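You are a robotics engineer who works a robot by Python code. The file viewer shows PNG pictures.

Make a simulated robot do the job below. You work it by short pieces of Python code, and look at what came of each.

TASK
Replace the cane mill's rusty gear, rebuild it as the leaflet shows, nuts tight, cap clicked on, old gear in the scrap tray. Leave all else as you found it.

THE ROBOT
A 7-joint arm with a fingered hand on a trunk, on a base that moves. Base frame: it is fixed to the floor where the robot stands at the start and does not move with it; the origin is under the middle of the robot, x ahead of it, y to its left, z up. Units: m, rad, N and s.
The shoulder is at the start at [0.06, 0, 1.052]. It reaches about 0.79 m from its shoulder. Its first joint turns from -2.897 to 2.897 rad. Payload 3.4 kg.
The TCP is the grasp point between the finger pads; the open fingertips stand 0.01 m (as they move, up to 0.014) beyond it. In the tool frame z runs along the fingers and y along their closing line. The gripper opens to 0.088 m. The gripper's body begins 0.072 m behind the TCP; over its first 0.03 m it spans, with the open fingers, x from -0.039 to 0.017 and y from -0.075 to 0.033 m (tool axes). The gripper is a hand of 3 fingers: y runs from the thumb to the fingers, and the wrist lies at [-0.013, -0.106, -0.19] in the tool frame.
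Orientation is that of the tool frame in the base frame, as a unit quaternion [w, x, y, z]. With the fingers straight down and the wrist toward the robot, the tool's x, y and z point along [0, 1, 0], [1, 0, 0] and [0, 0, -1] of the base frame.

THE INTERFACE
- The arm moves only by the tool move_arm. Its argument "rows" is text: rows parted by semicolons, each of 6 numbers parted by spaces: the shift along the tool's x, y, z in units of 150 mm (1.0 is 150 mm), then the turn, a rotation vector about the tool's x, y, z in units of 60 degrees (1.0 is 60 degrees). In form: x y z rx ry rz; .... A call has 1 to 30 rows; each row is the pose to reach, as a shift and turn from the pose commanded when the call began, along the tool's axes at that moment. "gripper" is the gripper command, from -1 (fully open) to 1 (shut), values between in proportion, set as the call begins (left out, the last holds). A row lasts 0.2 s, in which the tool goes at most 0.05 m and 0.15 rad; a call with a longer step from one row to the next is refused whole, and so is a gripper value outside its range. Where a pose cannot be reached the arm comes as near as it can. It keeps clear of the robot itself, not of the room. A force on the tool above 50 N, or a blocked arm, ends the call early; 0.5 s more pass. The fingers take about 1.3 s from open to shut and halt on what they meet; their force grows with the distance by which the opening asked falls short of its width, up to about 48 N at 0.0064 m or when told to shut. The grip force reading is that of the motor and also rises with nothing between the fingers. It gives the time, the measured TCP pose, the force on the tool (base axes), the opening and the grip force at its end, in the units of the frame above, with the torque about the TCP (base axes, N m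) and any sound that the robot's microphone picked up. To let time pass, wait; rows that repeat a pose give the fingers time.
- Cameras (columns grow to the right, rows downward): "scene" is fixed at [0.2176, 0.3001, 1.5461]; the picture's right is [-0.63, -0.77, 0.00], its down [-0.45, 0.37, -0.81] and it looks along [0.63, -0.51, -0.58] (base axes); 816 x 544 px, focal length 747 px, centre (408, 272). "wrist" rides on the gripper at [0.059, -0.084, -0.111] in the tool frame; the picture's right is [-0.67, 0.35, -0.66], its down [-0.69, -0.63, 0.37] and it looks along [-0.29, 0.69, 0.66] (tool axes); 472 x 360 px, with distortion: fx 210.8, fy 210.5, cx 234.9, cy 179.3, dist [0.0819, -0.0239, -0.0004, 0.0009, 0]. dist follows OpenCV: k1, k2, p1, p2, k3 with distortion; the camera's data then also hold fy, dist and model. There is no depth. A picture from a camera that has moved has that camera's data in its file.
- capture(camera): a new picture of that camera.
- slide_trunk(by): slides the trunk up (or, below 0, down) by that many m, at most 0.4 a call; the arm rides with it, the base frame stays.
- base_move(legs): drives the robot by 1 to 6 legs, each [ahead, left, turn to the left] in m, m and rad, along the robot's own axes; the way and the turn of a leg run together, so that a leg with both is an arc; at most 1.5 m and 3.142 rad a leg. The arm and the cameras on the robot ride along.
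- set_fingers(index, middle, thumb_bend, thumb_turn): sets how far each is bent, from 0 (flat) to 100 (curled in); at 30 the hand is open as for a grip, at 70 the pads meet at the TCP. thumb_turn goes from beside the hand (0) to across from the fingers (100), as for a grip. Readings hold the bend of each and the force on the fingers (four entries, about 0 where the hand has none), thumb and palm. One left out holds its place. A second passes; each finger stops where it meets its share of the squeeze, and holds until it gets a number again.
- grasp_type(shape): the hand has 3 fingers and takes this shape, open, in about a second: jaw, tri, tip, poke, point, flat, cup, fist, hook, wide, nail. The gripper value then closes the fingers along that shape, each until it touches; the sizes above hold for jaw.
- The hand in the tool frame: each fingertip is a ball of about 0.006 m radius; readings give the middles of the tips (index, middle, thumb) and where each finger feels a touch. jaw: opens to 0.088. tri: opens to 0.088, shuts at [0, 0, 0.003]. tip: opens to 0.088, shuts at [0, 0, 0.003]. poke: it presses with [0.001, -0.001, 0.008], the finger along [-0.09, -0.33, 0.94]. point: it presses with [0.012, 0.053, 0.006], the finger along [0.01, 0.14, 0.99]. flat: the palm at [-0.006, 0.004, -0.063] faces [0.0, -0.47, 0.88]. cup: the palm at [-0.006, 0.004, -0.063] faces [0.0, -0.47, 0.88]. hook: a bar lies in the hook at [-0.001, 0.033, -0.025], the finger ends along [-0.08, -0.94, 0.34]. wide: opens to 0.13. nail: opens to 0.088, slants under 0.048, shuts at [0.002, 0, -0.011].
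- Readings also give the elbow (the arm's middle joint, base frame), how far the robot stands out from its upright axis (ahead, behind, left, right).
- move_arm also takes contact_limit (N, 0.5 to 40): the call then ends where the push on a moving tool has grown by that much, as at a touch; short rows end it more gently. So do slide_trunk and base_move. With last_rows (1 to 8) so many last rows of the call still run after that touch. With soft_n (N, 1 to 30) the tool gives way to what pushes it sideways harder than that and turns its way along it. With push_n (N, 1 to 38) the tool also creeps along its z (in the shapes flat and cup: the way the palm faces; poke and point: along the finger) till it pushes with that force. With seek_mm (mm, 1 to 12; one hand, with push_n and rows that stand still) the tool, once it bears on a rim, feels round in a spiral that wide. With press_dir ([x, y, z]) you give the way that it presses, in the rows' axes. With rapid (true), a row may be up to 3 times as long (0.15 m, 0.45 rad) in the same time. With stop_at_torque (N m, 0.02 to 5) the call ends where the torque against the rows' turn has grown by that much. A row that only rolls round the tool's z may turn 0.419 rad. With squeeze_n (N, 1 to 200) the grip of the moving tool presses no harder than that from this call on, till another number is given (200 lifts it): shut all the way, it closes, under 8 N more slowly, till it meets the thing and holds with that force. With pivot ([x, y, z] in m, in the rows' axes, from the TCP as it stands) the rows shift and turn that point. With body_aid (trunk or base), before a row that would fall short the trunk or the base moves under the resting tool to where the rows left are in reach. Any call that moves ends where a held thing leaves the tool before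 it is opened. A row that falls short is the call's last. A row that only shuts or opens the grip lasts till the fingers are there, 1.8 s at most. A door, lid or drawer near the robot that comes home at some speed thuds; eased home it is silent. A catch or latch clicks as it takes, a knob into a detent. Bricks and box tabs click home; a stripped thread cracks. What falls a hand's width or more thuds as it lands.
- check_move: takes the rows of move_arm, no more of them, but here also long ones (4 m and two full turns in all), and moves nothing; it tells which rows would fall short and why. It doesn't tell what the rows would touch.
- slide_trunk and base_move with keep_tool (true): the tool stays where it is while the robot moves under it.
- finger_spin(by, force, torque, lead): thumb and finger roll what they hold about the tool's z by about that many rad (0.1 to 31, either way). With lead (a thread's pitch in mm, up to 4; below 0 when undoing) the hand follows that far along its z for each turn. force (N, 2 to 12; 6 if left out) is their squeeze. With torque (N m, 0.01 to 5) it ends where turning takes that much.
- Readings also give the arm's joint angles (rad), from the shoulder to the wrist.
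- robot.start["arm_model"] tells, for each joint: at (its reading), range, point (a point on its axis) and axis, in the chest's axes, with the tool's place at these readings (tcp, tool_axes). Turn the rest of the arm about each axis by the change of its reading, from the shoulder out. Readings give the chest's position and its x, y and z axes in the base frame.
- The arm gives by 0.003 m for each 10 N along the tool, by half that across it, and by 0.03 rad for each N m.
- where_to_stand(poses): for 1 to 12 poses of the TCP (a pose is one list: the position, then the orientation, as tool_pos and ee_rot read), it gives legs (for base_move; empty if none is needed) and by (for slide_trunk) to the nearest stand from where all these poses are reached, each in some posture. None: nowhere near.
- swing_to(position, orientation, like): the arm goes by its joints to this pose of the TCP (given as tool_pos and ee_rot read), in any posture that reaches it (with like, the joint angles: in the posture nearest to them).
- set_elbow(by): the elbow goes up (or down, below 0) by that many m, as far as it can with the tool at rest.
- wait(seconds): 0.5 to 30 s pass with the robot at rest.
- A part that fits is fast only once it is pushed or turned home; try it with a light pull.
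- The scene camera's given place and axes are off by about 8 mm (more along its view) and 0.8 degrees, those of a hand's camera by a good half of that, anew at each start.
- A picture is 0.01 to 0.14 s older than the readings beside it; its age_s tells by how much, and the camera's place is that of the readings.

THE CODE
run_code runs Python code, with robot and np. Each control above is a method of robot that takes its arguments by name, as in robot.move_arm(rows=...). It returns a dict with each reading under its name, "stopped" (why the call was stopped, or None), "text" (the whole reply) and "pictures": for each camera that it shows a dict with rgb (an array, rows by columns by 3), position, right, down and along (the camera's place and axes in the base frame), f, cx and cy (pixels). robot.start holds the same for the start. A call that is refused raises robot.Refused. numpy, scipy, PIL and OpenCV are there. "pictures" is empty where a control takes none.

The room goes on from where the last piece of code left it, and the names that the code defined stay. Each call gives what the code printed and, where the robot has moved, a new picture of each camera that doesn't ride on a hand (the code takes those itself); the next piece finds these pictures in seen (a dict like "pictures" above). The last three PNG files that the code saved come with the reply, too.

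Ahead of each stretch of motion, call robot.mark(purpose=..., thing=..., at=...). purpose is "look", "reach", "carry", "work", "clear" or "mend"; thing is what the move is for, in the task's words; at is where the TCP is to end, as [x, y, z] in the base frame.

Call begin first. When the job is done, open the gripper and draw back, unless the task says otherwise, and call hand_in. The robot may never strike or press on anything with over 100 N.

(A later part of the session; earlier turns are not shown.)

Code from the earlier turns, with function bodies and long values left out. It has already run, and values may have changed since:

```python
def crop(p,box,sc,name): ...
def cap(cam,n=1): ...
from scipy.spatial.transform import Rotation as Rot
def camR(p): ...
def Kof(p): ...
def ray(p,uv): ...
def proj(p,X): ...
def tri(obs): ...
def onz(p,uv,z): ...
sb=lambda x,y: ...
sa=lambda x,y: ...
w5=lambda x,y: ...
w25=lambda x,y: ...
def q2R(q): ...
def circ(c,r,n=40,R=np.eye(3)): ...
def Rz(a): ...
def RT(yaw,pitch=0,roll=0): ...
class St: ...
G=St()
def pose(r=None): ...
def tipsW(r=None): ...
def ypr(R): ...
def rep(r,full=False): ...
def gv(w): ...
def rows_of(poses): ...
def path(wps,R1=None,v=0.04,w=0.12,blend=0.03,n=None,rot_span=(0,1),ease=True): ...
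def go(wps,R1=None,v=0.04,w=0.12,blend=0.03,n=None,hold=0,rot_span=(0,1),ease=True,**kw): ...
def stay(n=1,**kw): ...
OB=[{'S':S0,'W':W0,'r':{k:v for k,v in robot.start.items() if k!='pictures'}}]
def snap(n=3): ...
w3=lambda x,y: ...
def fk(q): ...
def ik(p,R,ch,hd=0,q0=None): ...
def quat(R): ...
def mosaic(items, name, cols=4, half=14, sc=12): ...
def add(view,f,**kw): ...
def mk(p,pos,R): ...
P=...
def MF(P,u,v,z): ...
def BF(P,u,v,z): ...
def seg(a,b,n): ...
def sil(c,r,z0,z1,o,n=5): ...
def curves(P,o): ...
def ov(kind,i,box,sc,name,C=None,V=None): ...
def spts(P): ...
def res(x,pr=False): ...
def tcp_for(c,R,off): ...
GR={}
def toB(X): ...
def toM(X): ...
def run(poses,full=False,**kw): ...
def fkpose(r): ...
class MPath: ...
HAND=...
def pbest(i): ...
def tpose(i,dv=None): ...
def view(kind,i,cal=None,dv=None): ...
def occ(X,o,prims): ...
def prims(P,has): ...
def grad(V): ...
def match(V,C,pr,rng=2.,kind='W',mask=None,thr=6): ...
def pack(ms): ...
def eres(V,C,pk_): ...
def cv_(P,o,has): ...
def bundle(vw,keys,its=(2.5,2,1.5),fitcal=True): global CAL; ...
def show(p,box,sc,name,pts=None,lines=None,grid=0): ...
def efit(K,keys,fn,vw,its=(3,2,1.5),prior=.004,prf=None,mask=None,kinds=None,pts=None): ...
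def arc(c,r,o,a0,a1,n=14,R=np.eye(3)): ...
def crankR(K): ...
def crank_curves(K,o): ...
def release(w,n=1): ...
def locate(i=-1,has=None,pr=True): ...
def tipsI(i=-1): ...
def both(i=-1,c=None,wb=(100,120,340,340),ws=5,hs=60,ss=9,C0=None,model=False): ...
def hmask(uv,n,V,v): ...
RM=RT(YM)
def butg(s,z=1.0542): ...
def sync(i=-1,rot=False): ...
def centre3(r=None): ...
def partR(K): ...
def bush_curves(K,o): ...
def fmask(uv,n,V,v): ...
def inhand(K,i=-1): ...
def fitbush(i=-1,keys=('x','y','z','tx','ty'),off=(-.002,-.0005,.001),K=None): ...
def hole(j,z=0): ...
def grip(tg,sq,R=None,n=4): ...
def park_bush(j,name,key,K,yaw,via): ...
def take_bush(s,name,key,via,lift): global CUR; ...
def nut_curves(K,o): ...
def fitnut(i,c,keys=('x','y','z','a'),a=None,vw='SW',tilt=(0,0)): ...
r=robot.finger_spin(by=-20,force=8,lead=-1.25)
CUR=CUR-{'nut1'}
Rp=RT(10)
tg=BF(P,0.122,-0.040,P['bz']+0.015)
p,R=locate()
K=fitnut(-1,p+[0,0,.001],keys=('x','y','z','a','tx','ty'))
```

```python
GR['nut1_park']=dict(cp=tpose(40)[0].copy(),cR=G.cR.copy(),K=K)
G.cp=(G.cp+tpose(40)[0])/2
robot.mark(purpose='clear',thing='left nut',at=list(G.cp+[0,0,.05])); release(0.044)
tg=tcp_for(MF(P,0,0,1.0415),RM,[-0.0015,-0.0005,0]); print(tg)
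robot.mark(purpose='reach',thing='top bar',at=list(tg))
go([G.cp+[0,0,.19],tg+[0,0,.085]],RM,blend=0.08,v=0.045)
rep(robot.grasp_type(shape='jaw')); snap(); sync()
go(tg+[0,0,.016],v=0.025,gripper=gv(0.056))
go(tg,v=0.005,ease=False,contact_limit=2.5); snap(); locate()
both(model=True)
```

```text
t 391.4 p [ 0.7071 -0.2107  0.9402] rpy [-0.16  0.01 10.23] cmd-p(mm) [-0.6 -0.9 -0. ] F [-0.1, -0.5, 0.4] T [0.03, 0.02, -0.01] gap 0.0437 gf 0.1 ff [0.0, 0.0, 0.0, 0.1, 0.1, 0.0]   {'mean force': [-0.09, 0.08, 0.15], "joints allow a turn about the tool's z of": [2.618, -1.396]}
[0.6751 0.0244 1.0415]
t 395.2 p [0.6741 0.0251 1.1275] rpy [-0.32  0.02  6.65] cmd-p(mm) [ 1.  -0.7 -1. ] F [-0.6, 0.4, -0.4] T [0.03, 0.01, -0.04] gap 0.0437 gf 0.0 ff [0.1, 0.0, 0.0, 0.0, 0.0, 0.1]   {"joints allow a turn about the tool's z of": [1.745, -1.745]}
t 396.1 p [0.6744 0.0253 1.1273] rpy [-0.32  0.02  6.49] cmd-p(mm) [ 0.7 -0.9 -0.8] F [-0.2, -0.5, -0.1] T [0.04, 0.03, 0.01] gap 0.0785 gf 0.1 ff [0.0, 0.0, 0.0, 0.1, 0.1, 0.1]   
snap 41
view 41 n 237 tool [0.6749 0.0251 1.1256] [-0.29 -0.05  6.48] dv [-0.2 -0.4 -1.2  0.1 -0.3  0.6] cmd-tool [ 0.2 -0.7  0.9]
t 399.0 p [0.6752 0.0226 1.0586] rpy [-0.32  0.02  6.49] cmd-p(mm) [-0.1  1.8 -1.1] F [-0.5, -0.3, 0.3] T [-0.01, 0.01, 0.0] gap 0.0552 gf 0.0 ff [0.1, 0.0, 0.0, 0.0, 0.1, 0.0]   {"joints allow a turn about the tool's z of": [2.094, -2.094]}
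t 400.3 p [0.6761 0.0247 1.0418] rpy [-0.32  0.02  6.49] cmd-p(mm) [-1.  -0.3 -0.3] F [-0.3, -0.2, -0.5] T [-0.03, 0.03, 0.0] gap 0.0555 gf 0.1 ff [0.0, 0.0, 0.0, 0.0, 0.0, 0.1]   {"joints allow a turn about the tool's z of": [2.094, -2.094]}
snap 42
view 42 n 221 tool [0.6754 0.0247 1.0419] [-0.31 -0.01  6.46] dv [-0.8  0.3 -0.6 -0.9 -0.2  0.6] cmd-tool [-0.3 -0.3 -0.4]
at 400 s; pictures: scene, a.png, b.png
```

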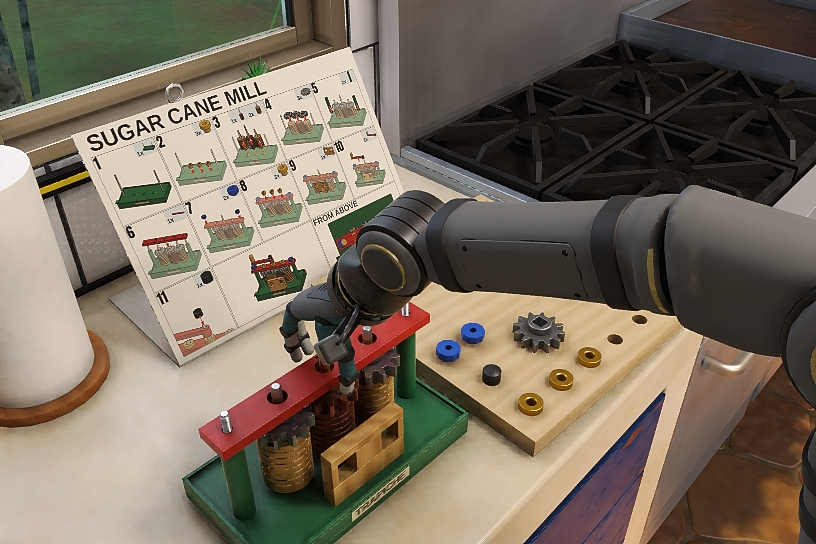

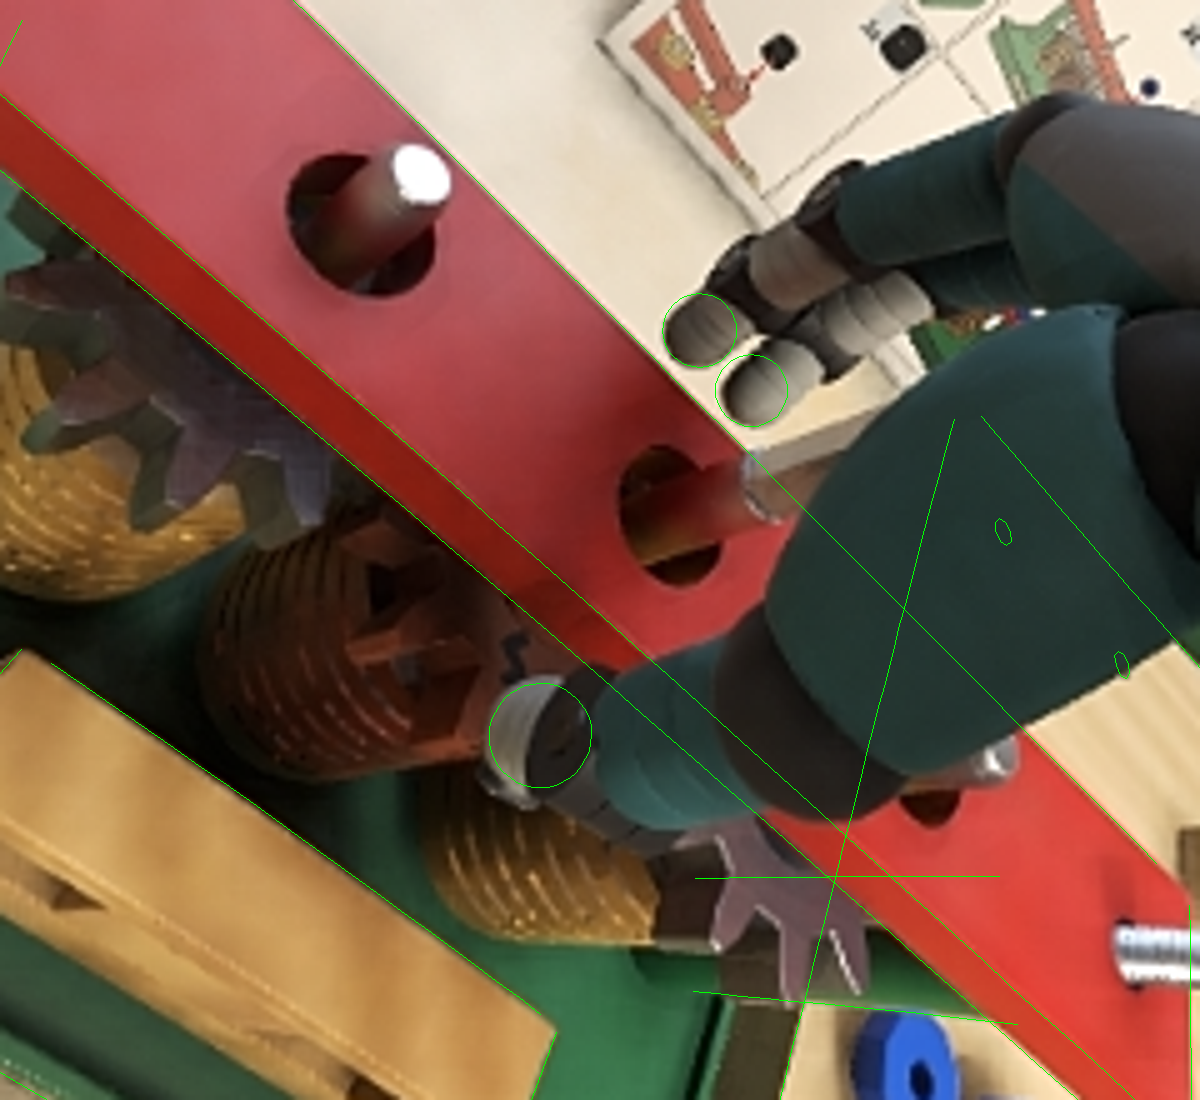

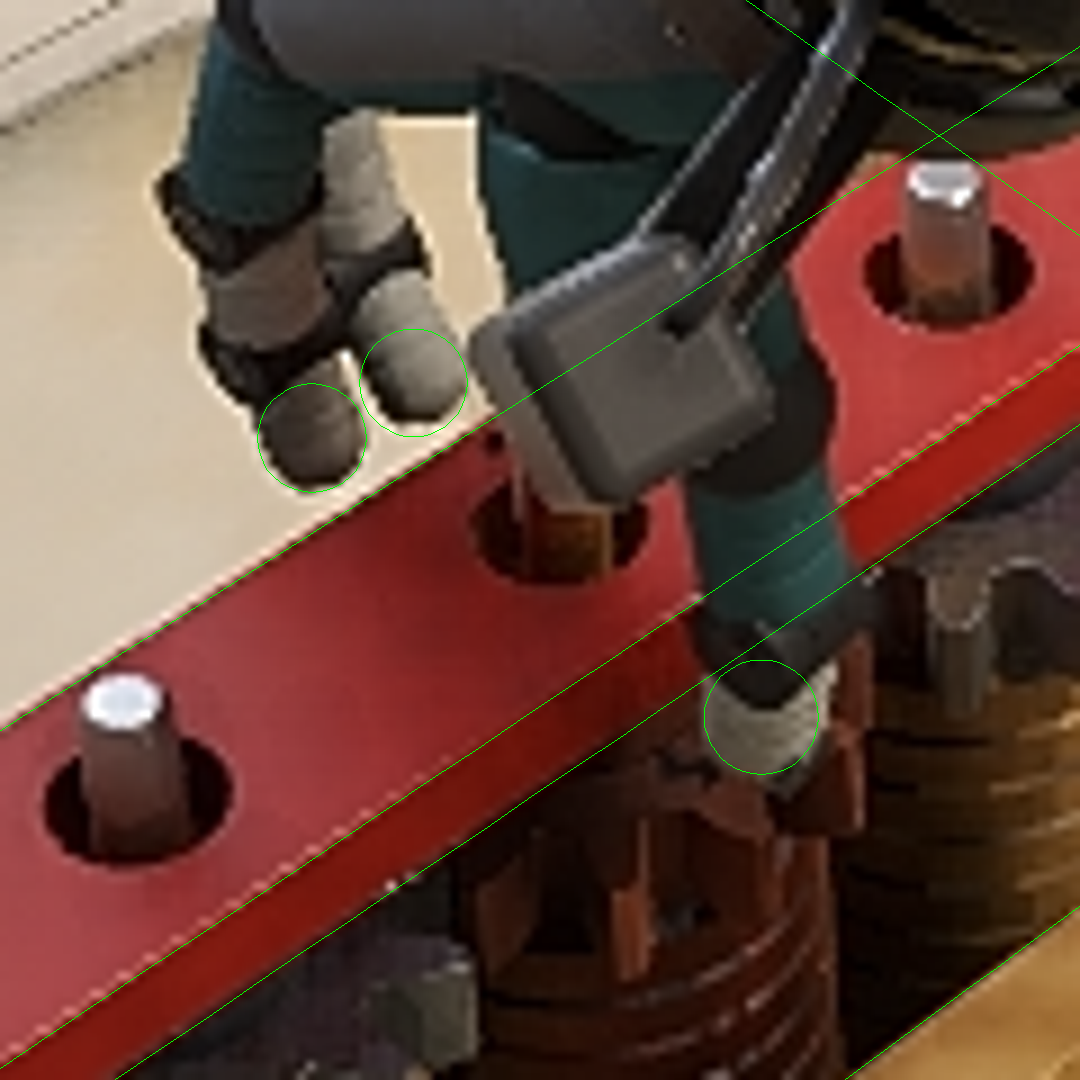

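```python
stay(1,gripper=1,squeeze_n=18); snap(); locate(); GR['bar']=dict(i=len(OB)-1,cp=G.cp.copy())
ff=G.r['finger forces']
if min(ff[0],ff[1],ff[4])>2:
    robot.mark(purpose='work',thing='top bar',at=list(G.cp+[0,0,.08]))
    go(G.cp+[0,0,.08],v=0.007,contact_limit=9); CUR=CUR-{'bar'}
    snap(); locate()
both(hs=130,ss=4.5,wb=(0,0,400,360),ws=3.3)
```

```text
t 402.1 p [0.676  0.0242 1.0418] rpy [-0.32  0.02  6.49] cmd-p(mm) [-0.9  0.2 -0.3] F [0.0, 0.7, -0.3] T [0.05, -0.02, -0.03] gap 0.0298 gf 17.9 ff [11.3, 6.5, 0.0, 0.0, 17.3, 0.1]   {'mean force': [0.13, 0.31, -0.05], 'touch': [[0.0046, 0.0181, 0.0031], [-0.0093, 0.0185, 0.0025], [0.0, -0.0199, 0.0036]], "joints allow a turn about the tool's z of": [2.094, -2.094]}
snap 43
view 43 n 221 tool [0.6753 0.0245 1.0419] [-0.32  0.01  6.51] dv [-1.1  0.2 -0.7 -0.8 -0.1  0.9] cmd-tool [-0.2 -0.1 -0.4]
t 406.2 p [0.677  0.0238 1.1222] rpy [-0.32  0.02  6.49] cmd-p(mm) [-1.9  0.6 -0.7] F [0.0, -0.9, -3.0] T [0.02, 0.0, 0.03] gap 0.0292 gf 17.2 ff [10.7, 7.1, 0.0, 0.0, 17.8, 0.1]   {'touch': [[0.0057, 0.017, 0.0047], [-0.0087, 0.0177, 0.0026], [0.0002, -0.02, 0.0033]], "joints allow a turn about the tool's z of": [1.745, -1.745]}
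snap 44
view 44 n 129 tool [0.6757 0.0245 1.1221] [-0.3   0.04  6.43] dv [-1.1  0.5  0.4 -0.3  1.1  0.7] cmd-tool [-0.6 -0.1 -0.6]
at 406 s; pictures: scene, a.png, b.png
```

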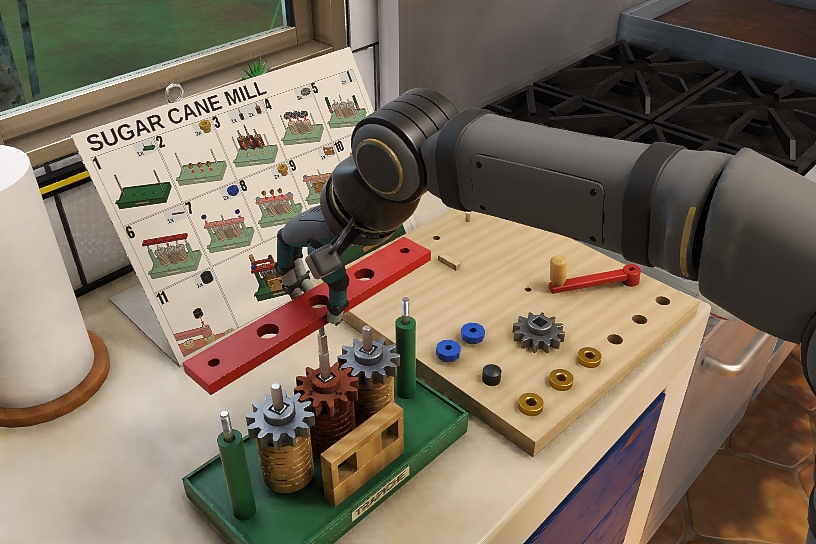

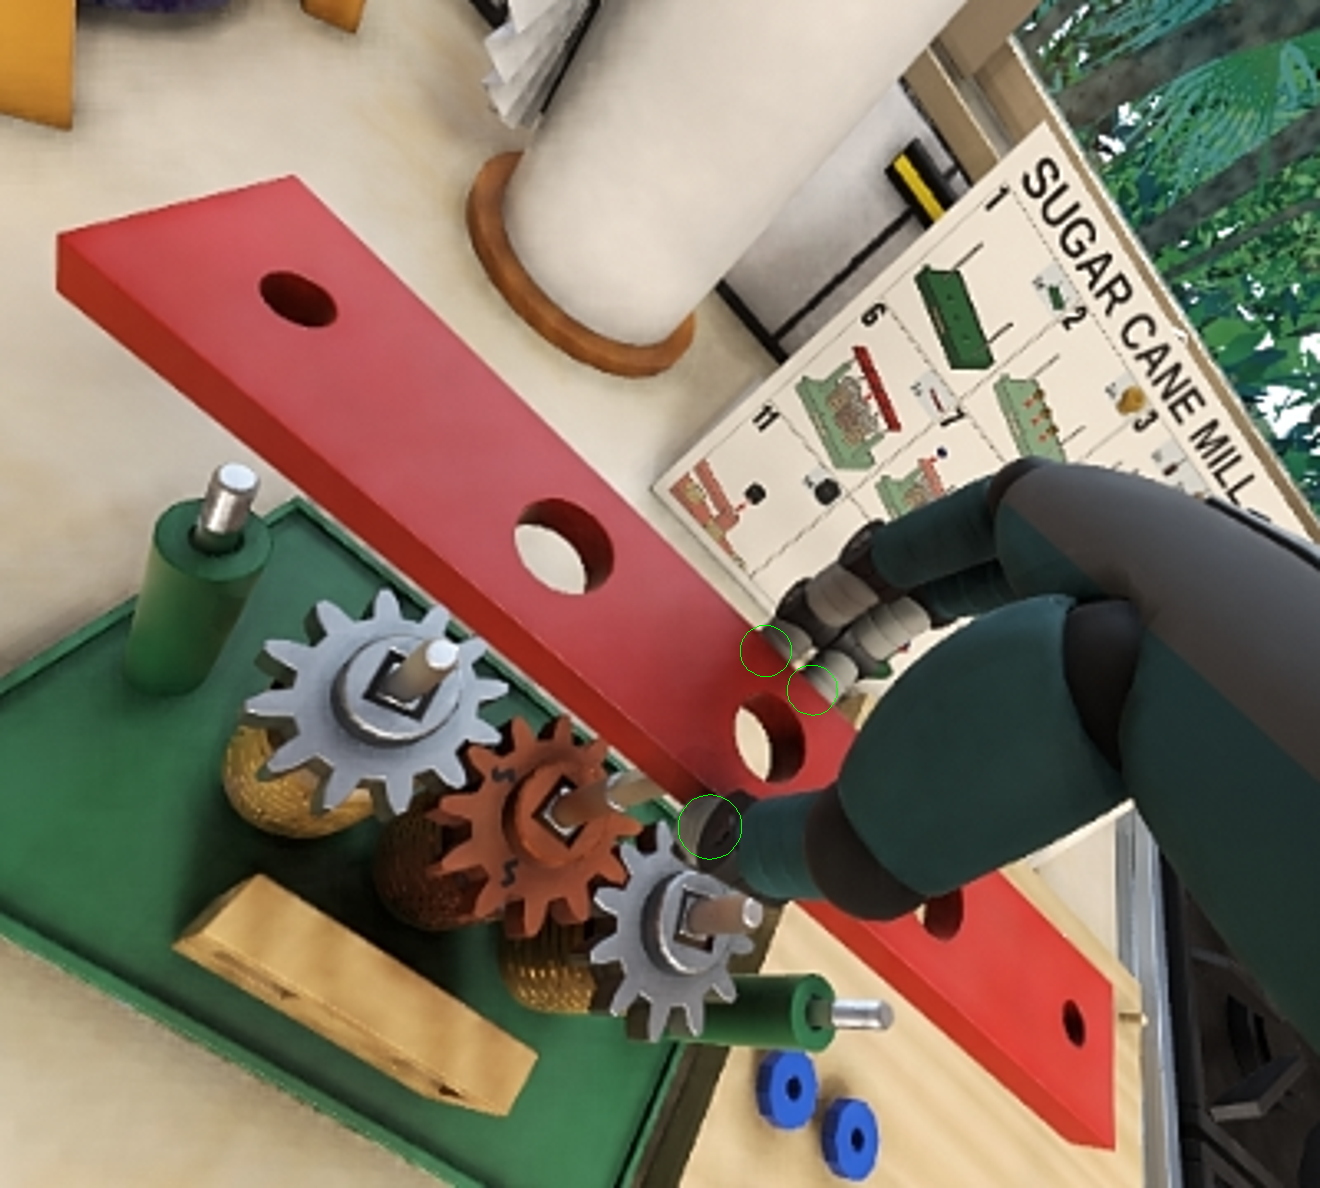

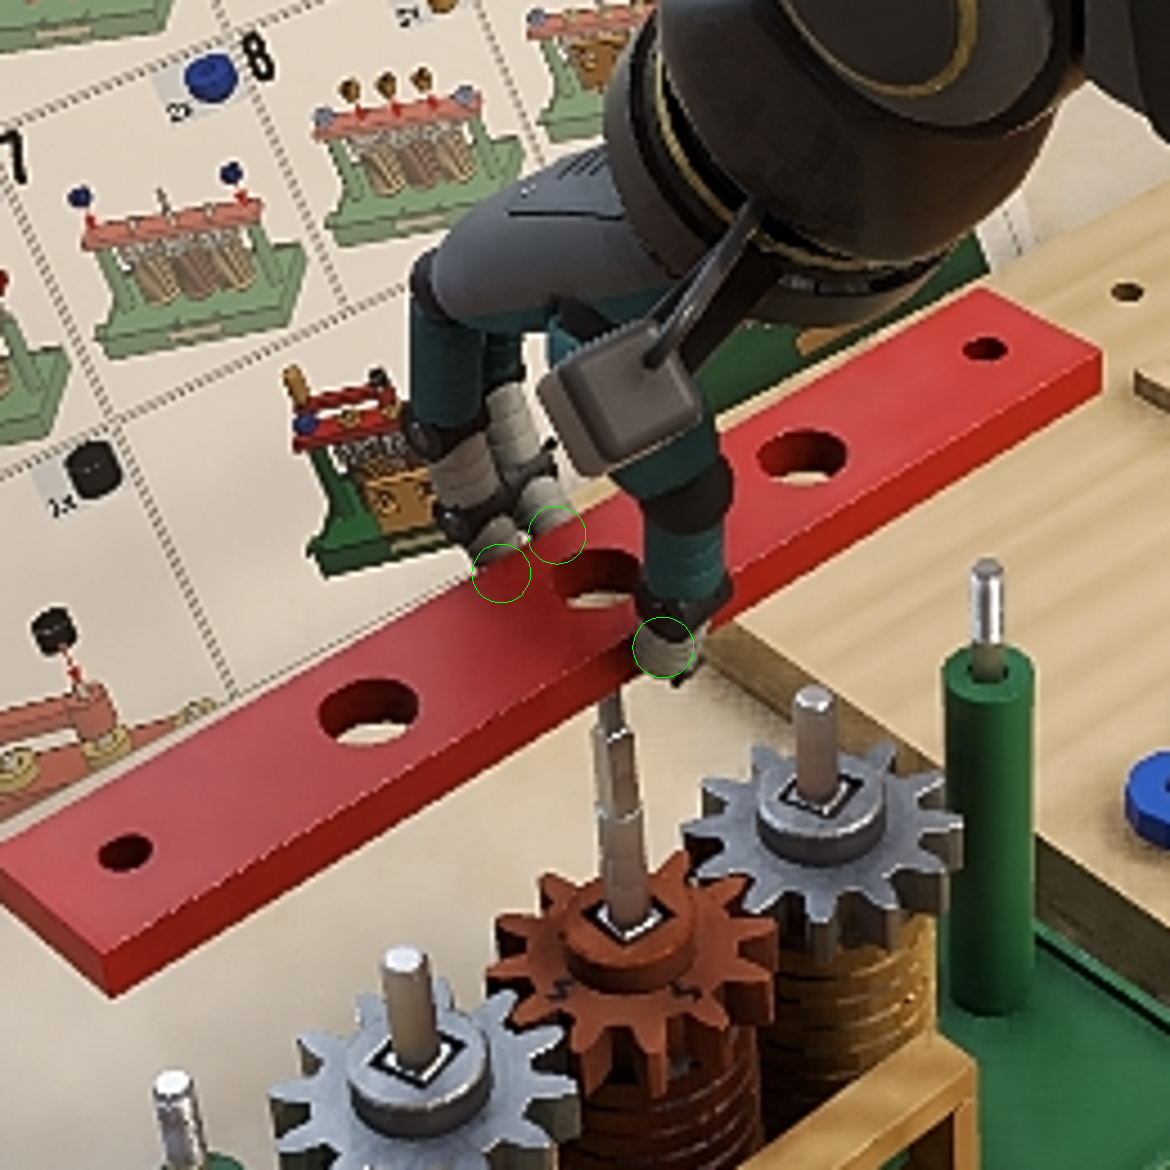

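```python
def barR(K): return Rot.from_euler('ZXY',[K['a'],K['d'],K['e']]).as_matrix()
def bar_curves(K,o):
    R=barR(K); c=np.array([K['x'],K['y'],K['z']]); m=lambda u,v,z:c+R@np.array([u,v,z]); W,L,h=K['W'],K['L'],K['h']; C={}
    C['N1']=seg(m(-W,L,0),m(-W,-L,0),50); C['N0']=seg(m(-W,L,-h),m(-W,-L,-h),50); C['F1']=seg(m(W,L,0),m(W,-L,0),50)
    for s in(1,-1): C['E%d'%s]=seg(m(-W,s*L,0),m(W,s*L,0),10); C['sh%d'%s]=circ(m(0,s*K['ps'],0),K['r1'],16,R)
    for s in(1,0,-1): C['bh%d'%s]=circ(m(0,s*K['pr'],0),K['r2'],20,R)
    return C
def bmask(uv,n,V,v): return fmask(uv,n,V,v)|(HAND.contains_points(uv) if v[0]=='W' else False)
BR=dict(W=P['bW'],L=P['bL'],h=.0116,ps=P['ps'],pr=P['pr'],r1=.005,r2=.0096,d=0.,e=0.)
def fitbar(i=-1,extra=(),K=None,vw='SW'):
    i=i%len(OB); p,R=tpose(i); c=p+R@np.array([-.0015,-.0008,-.0018]); e=np.radians(ypr(R))
    K=K or dict(BR,x=c[0],y=c[1],z=c[2],a=e[2],d=e[0],e=e[1])
    K=efit(K,['x','y','z','a','d','e']+list(extra),bar_curves,[(k,i) for k in vw],its=(4,3,2,1.5),prior=dict(a=.05,d=.05,e=.08),kinds='S',mask=bmask)
    print('in hand',R.T@(np.array([K['x'],K['y'],K['z']])-p),'deg',np.degrees([K['a'],K['d'],K['e']]).round(2),'hand',ypr(R).round(2)); return K
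KB=fitbar(44,extra=('r1','r2','ps','pr','W','L','h')); BR.update({k:KB[k] for k in('r1','r2','ps','pr','W','L','h')})
Rp=RT(4.5); tg=BF(P,0.185,-0.10,P['bz']+0.0103); print(tg)
robot.mark(purpose='carry',thing='top bar',at=list(tg))
go([G.cp+[0.01,-0.005,.012],tg+[0,0,0.195],tg+[0,0,0.01]],Rp,blend=[0.01,0.08],v=0.035)
go(tg+[0,0,-0.004],v=0.004,ease=False,contact_limit=3); snap(); locate(); KB2=fitbar()
both(hs=130,ss=4.5,wb=(0,0,400,360),ws=3.3,C0=lambda o:bar_curves(KB2,o))
```

```text
n [221, 135] cost 55.0 {'x': 0.6744, 'y': 0.0226, 'z': 1.1244, 'a': 0.1145, 'd': -0.0, 'e': 0.005, 'r1': 0.0048, 'r2': 0.0096, 'ps': 0.1117, 'pr': 0.0569, 'W': 0.0188, 'L': 0.1293, 'h': 0.011}
in hand [-0.0017 -0.0014 -0.0023] deg [ 6.56 -0.    0.29] hand [-0.3   0.04  6.43]
[ 0.7737 -0.2676  0.9351]
t 411.1 p [ 0.7753 -0.2671  0.9465] rpy [-0.01 -0.16  4.62] cmd-p(mm) [-1.6 -0.5 -1.4] F [0.1, 0.0, -4.0] T [-0.01, 0.0, -0.03] gap 0.0289 gf 17.8 ff [11.0, 6.0, 0.0, 0.1, 17.1, 0.0]   {'touch': [[0.006, 0.0181, 0.0038], [-0.0094, 0.0172, 0.0033], [0.0008, -0.0203, 0.0033]], "joints allow a turn about the tool's z of": [1.745, -0.698]}
t 412.6 p [ 0.7753 -0.2692  0.9359] rpy [ 0.07 -0.25  4.62] cmd-p(mm) [-1.6  1.6  0. ] F [-0.3, 0.2, -0.5] T [0.01, -0.02, -0.04] gap 0.0289 gf 18.2 ff [12.5, 5.9, 0.1, 0.1, 17.5, 0.0] STOP stopped in row 4: the force on the tool changed by as much as was asked; the commanded pose now lies on the row's line, as far along as the tool got {'touch': [[0.0059, 0.018, 0.0036], [-0.0089, 0.0165, 0.0025], [0.0007, -0.0212, 0.0045]], "joints allow a turn about the tool's z of": [1.745, -0.698], 'stopped in row 4': "the force on the tool changed by as much as was asked; the commanded pose now lies on the row's line, as far along as the tool got"}
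snap 45
view 45 n 52 tool [ 0.7749 -0.2674  0.9358] [ 0.15 -0.31  4.61] dv [-0.2  1.  -0.1  0.7 -0.2  0.6] cmd-tool [-1.2 -0.2  0.1]
n [204, 142] cost 76.1 {'x': 0.7738, 'y': -0.2686, 'z': 0.9372, 'a': 0.0659, 'd': 0.0038, 'e': -0.0034}
in hand [-0.001  -0.0011 -0.0014] deg [ 3.78  0.22 -0.2 ] hand [ 0.15 -0.31  4.61]
at 413 s; pictures: scene, a.png, b.png
```

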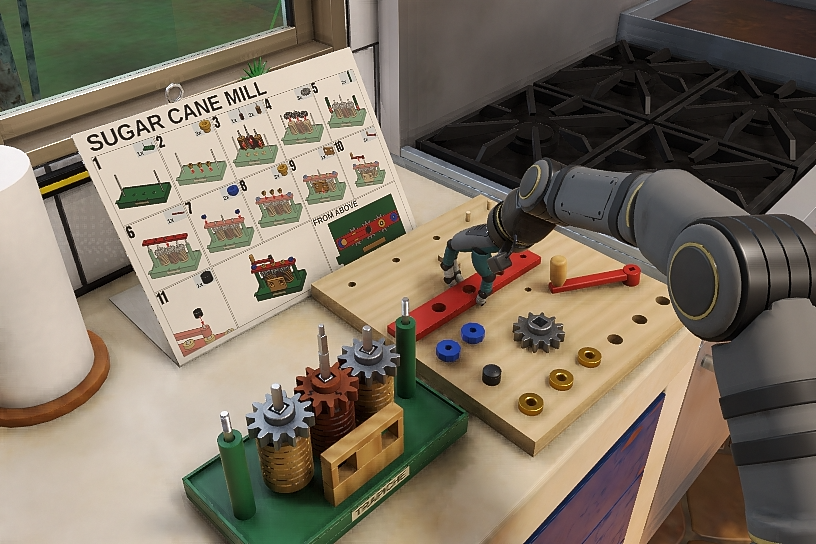

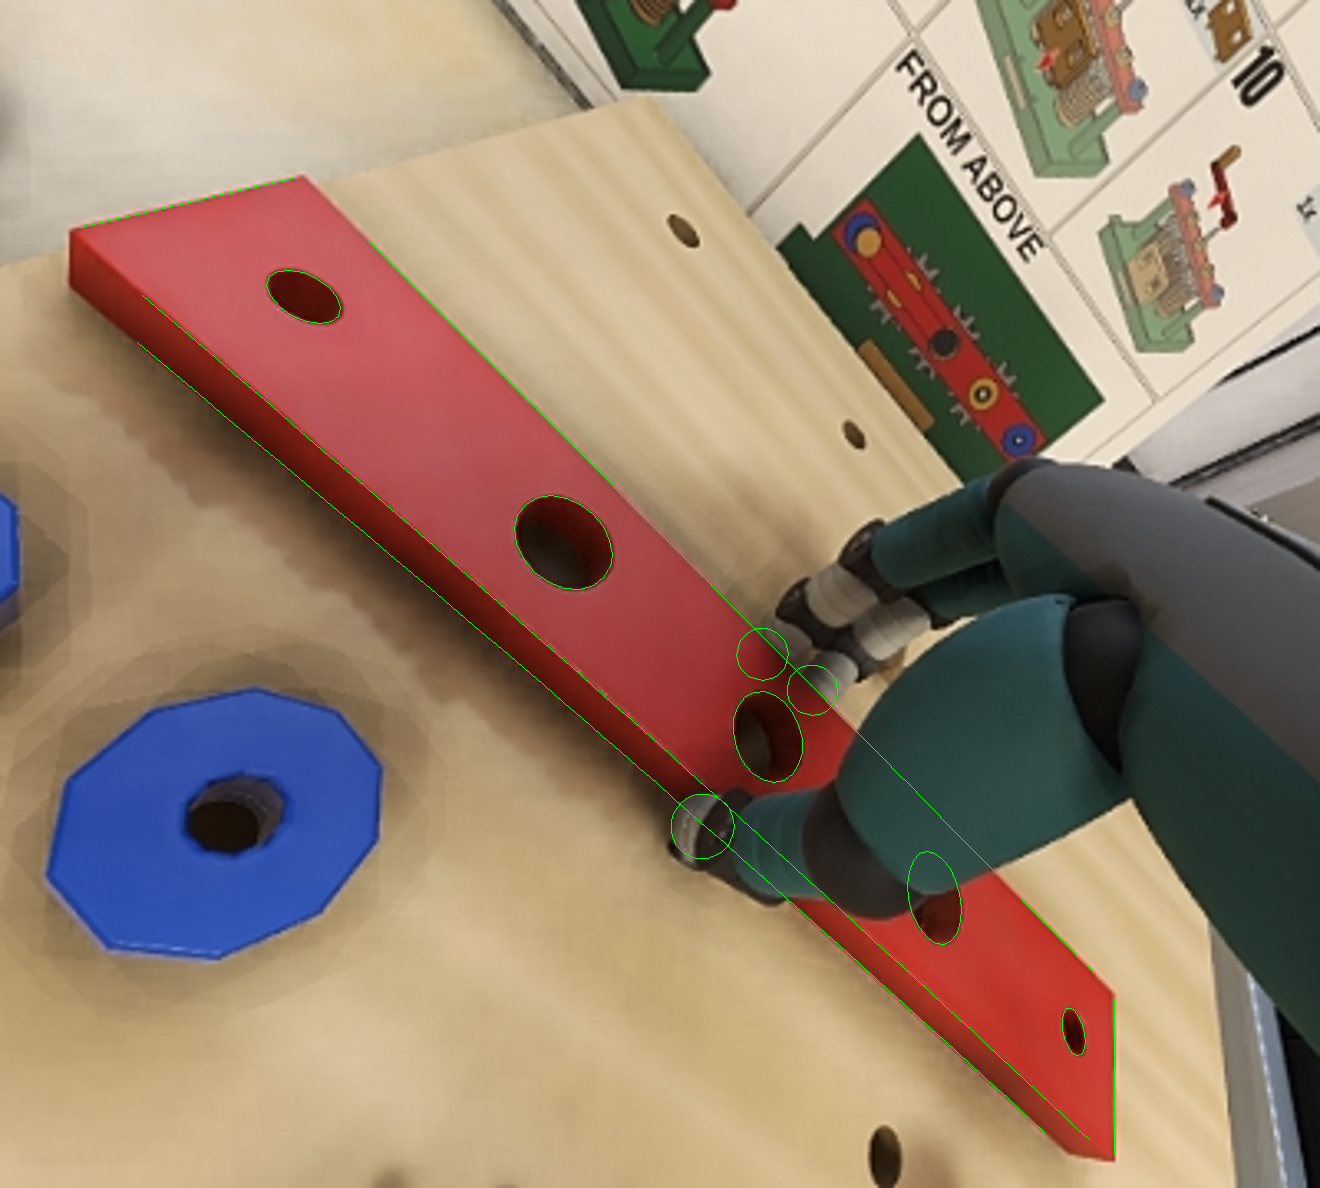

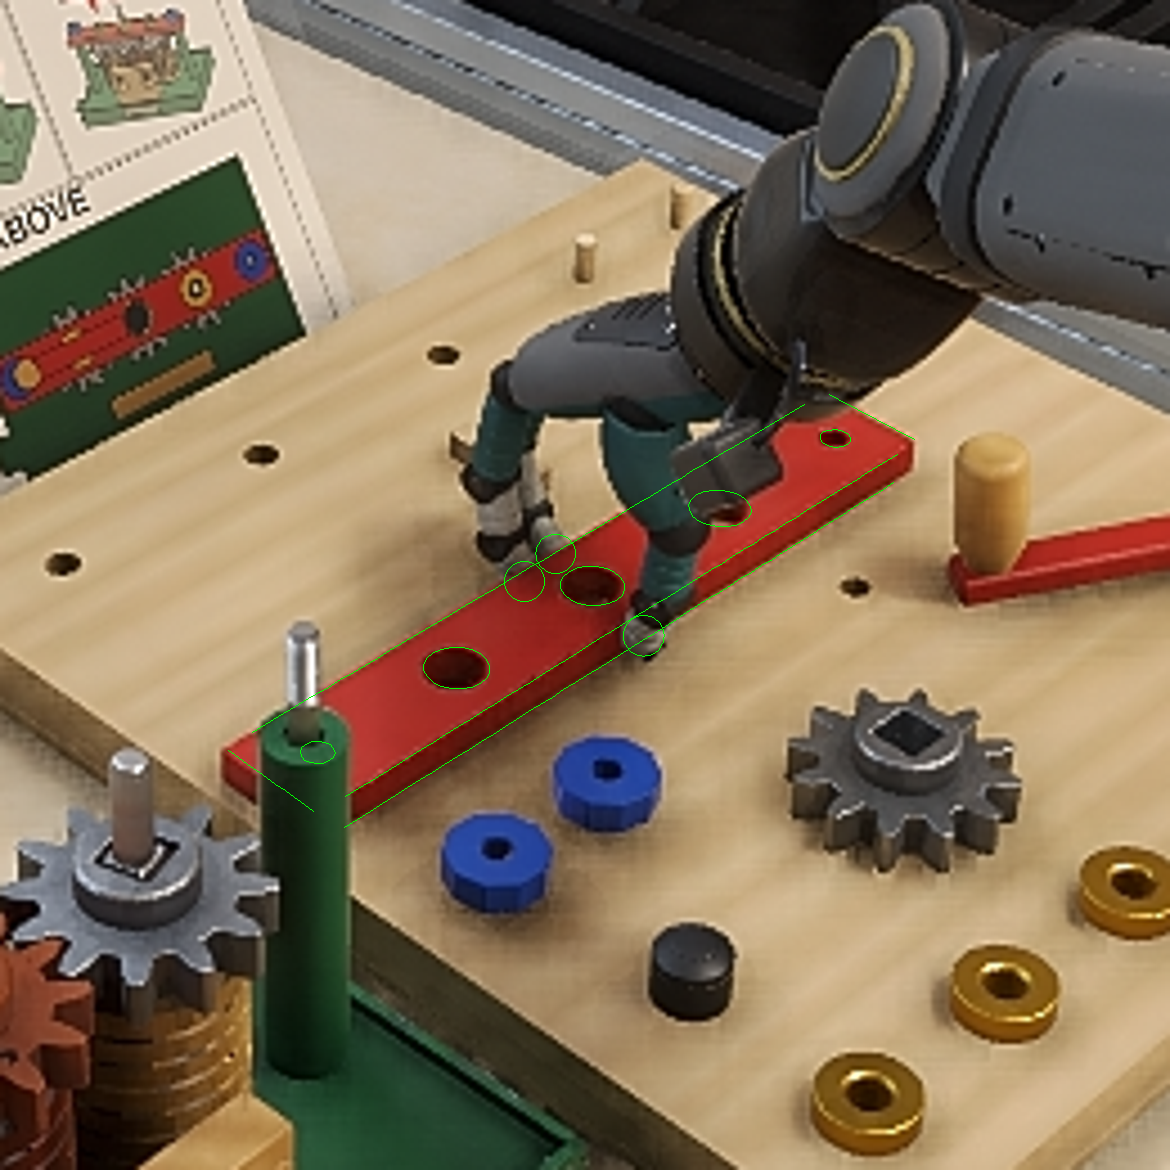

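```python
def gear_outline(K):
    pts=[]
    for j in range(12):
        a=K['a']+j*np.pi/6; c,s=np.cos(a),np.sin(a)
        for r,w in((K['rr'],-K['wr']),(K['rt'],-K['wt']),(K['rt'],K['wt']),(K['rr'],K['wr'])): pts.append([r*c-w*s,r*s+w*c,0])
    return np.array(pts)
def gear_curves(K,o):
    R=partR(K); c=np.array([K['x'],K['y'],K['z']]); ax=R[:,2]; Vv=gear_outline(K)@R.T+c; C={}
    for j in range(48):
        a,b=Vv[j],Vv[(j+1)%48]; C['g%d_'%j]=seg(a+(b-a)*.15,b-(b-a)*.15,4 if j%2==0 else 2)
    C['hub1']=arc(c+ax*K['hh'],K['hr'],o,100,260,16,R); C['hub0']=arc(c,K['hr'],o,-70,70,14,R)
    an=K['a']+K['sa']+np.pi/4+np.arange(5)*np.pi/2; Q=np.stack([np.cos(an),np.sin(an),0*an],1)*K['sq']*2**.5@R.T+c+ax*K['hh']
    for j in range(4): C['sq%d'%j]=seg(Q[j],Q[j+1],6)
    return C
def gprims(K): return [('cyl',np.array([K['x'],K['y'],0]),K['hr']-.0005,K['z'],K['z']+K['hh']-.0005)]+([('cyl',np.array([K['x'],K['y'],0]),.0055,K['z'],1.096)] if K['z']>1 and K.get('on',1) else [])
GE=dict(rr=.0225,rt=.0335,wr=.0045,wt=.0015,hh=.009,hr=.0145,sq=.008,sa=0.,tx=0.,ty=0.,th=.013)
def cmp(i,K,fn,wb,ws,sb_,ss,j=None):
    V=view('W',i); ov('W',i,wb,ws,'a.png',fn(K,V['position'])); j=i if j is None else j; V=view('S',j); ov('S',j,sb_,ss,'b.png',fn(K,V['position']))
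V=view('W',44); VS=view('S',45)
print(tri([(V,(566/3.3,812/3.3)),(VS,(327,378))]))
for uv in [(531,933),(425,822),(520,718),(565,718),(640,830)]: 
    q=onz(V,np.array(uv)/3.3,1.015)-MF(P,0,0,0); print(np.hypot(*q[:2]),np.degrees(np.arctan2(q[1],q[0]))%30)
KG=dict(GE,x=P['mx'],y=P['my'],z=1.015,a=np.radians(3))
cmp(44,KG,gear_curves,(60,165,240,325),7,(240,320,410,460),7.5,45)
```

```text
(array([0.6767, 0.0206, 1.0258]), [np.float64(0.4), np.float64(0.4)])
0.030985020246769898 9.280481753208363
0.0329568496983812 11.86279346494041
0.03210551839729643 26.792239272142936
0.032907228763223585 29.792996554943265
0.03513715788327012 5.145995883343822
at 413 s; pictures: a.png, b.png
```

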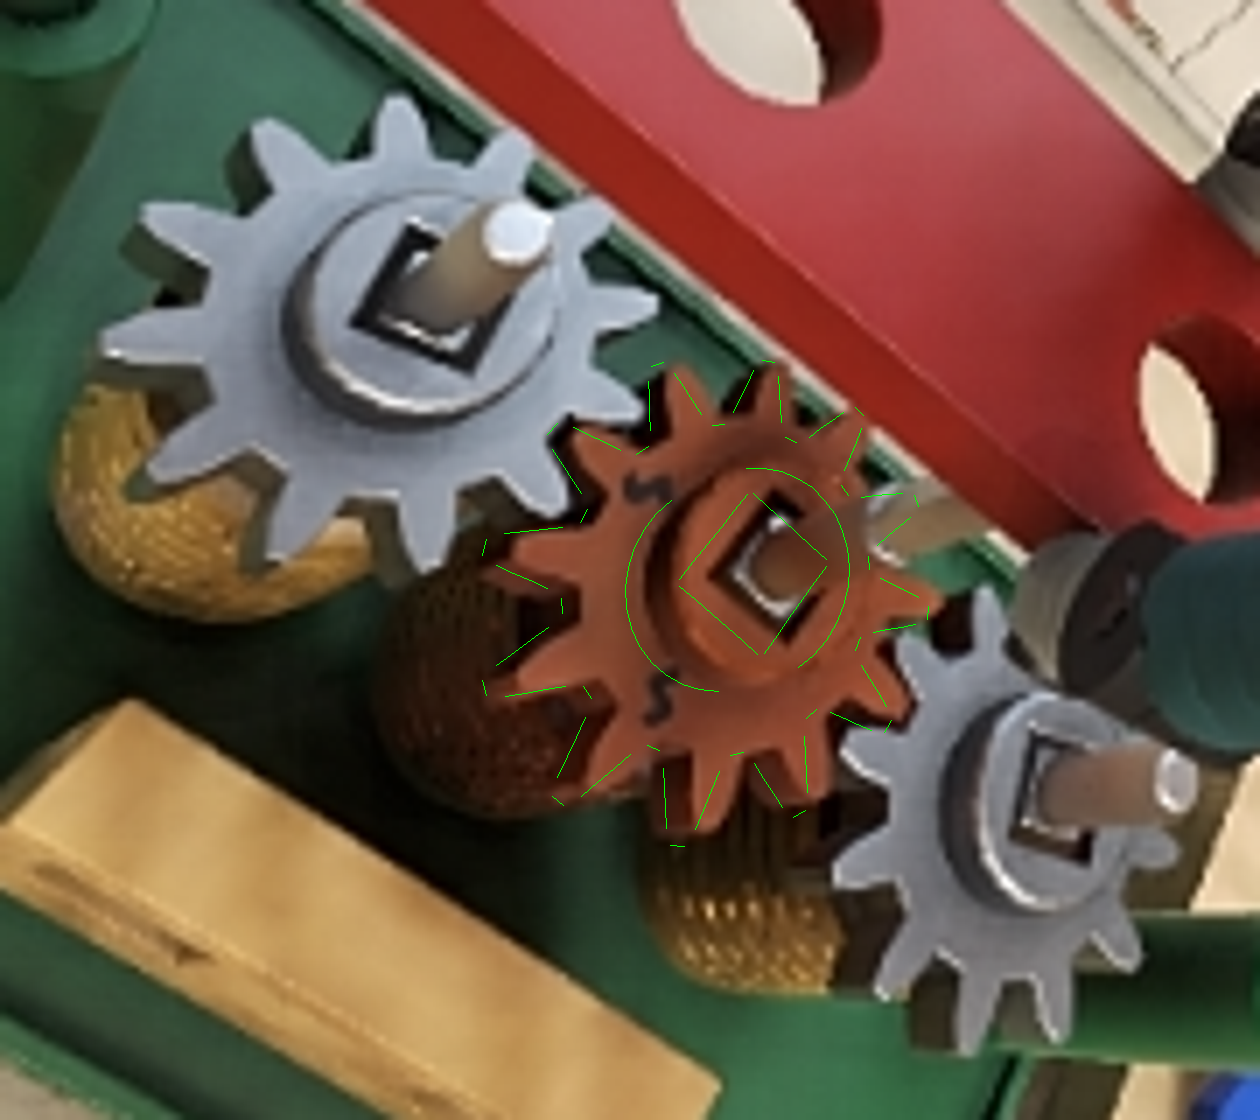

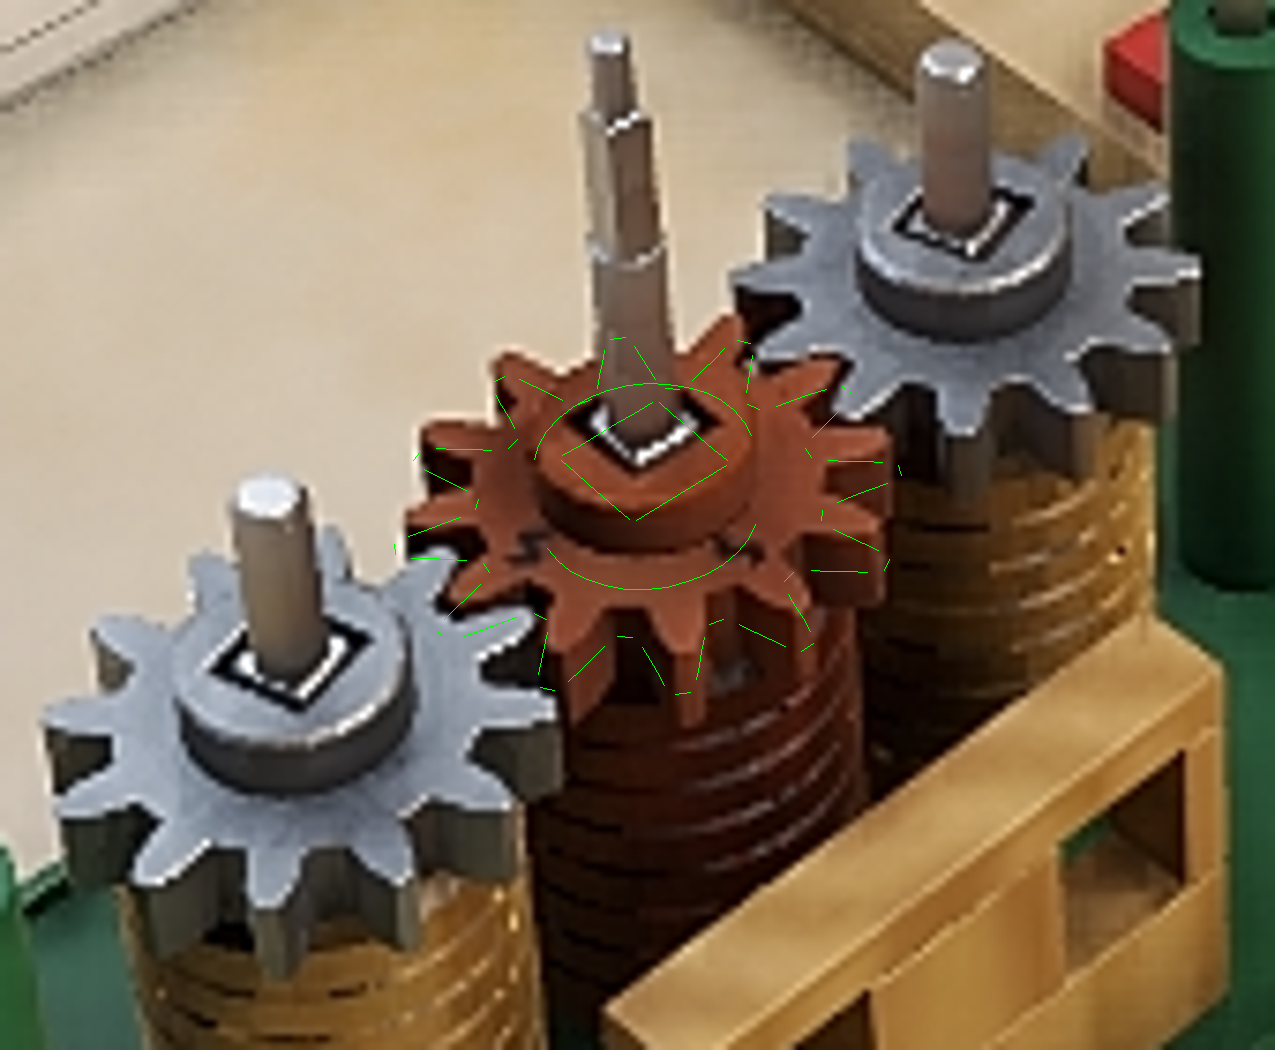

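```python
import io,contextlib
def score(K,fn,vw,prf=None,mask=None):
    sc=0
    for v in vw:
        V=view(*v); C=fn(K,V['position']); M=pack(match(V,C,prf(K) if prf else None,1.5,'S',(lambda uv,n:mask(uv,n,V,v)) if mask else None))
        if len(M[0]): r=eres(V,C,M)/M[3]; sc+=(M[3]*np.exp(-(r/.4)**2)).sum()
    return sc
def wmask(uv,n,V,v): return HAND.contains_points(uv) if v[0]=='W' else np.zeros(len(uv),bool)
def fitgear(K0,vw,keys=('x','y','z','a'),angs=None,mask=wmask,its=(2.5,2,1.5)):
    best=None
    for a in (angs if angs is not None else [K0['a']]):
        with contextlib.redirect_stdout(io.StringIO()): K=efit(dict(K0,a=a),list(keys),gear_curves,vw,its=its,prior=dict(a=.2,sa=.2,tx=.06,ty=.06),kinds='S',prf=gprims,mask=mask)
        sc=score(K,gear_curves,vw,gprims,mask)
        if best is None or sc>best[0]: best=(sc,K)
    K=best[1]; print('gear',round(best[0],1),{k:round(K[k],4) for k in keys},'deg',round(np.degrees(K['a']),1)); return K
GE.update(rt=.0325,hh=.008,sq=.0072)
vw=[('S',45),('W',44)]
c=MF(P,0,P['pr'],0); KLg=fitgear(dict(GE,x=c[0],y=c[1],z=1.0205),vw,angs=np.radians([12,18,24]))
KLg=fitgear(KLg,vw,keys=('x','y','z','a','rr','rt','wr','wt','hh','hr','sq','sa')); GE.update({k:KLg[k] for k in('rr','rt','wr','wt','hh','hr','sq')})
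KG=fitgear(dict(GE,x=P['mx'],y=P['my'],z=1.0205),vw,angs=np.radians([-3,3,9])); KG=fitgear(KG,vw,keys=('x','y','z','a','sa'))
c=MF(P,0,-P['pr'],0); KRg=fitgear(dict(GE,x=c[0],y=c[1],z=1.0205),vw,angs=np.radians([12,18,24])); KRg=fitgear(KRg,vw,keys=('x','y','z','a','sa'))
def g3(K,o):
    C={}
    for n,k in zip('abc',(KLg,KG,KRg)): C.update({n+a:b for a,b in gear_curves(k,o).items()})
    return C
cmp(44,KG,g3,(60,165,240,325),7,(240,320,410,460),7.5,45)
c=BF(P,.0715,-.1044,0); vw=[('S',45),('W',1),('W',9)]
KN=fitgear(dict(GE,x=c[0],y=c[1],z=P['bz']+.012),vw,angs=np.radians([0,7.5,15,22.5]))
V=view('S',45); ov('S',45,(500,300,580,365),14,'c.png',gear_curves(KN,V['position']))
```

```text
gear 184.8 {'x': 0.6689, 'y': 0.0795, 'z': 1.0201, 'a': 0.3798} deg 21.8
gear 244.6 {'x': 0.6689, 'y': 0.0794, 'z': 1.0202, 'a': 0.38, 'rr': 0.0229, 'rt': 0.0319, 'wr': 0.004, 'wt': 0.0019, 'hh': 0.0101, 'hr': 0.0148, 'sq': 0.0075, 'sa': 0.0108} deg 21.8
gear 213.9 {'x': 0.6752, 'y': 0.0224, 'z': 1.0204, 'a': 0.0744} deg 4.3
gear 213.8 {'x': 0.6752, 'y': 0.0224, 'z': 1.0204, 'a': 0.0745, 'sa': -0.0049} deg 4.3
gear 159.4 {'x': 0.6804, 'y': -0.0336, 'z': 1.0204, 'a': 0.3904} deg 22.4
gear 159.5 {'x': 0.6804, 'y': -0.0336, 'z': 1.0204, 'a': 0.3904, 'sa': 0.0228} deg 22.4
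gear 282.9 {'x': 0.659, 'y': -0.2789, 'z': 0.9386, 'a': 0.0779} deg 4.5
at 413 s; pictures: a.png, b.png, c.png
```

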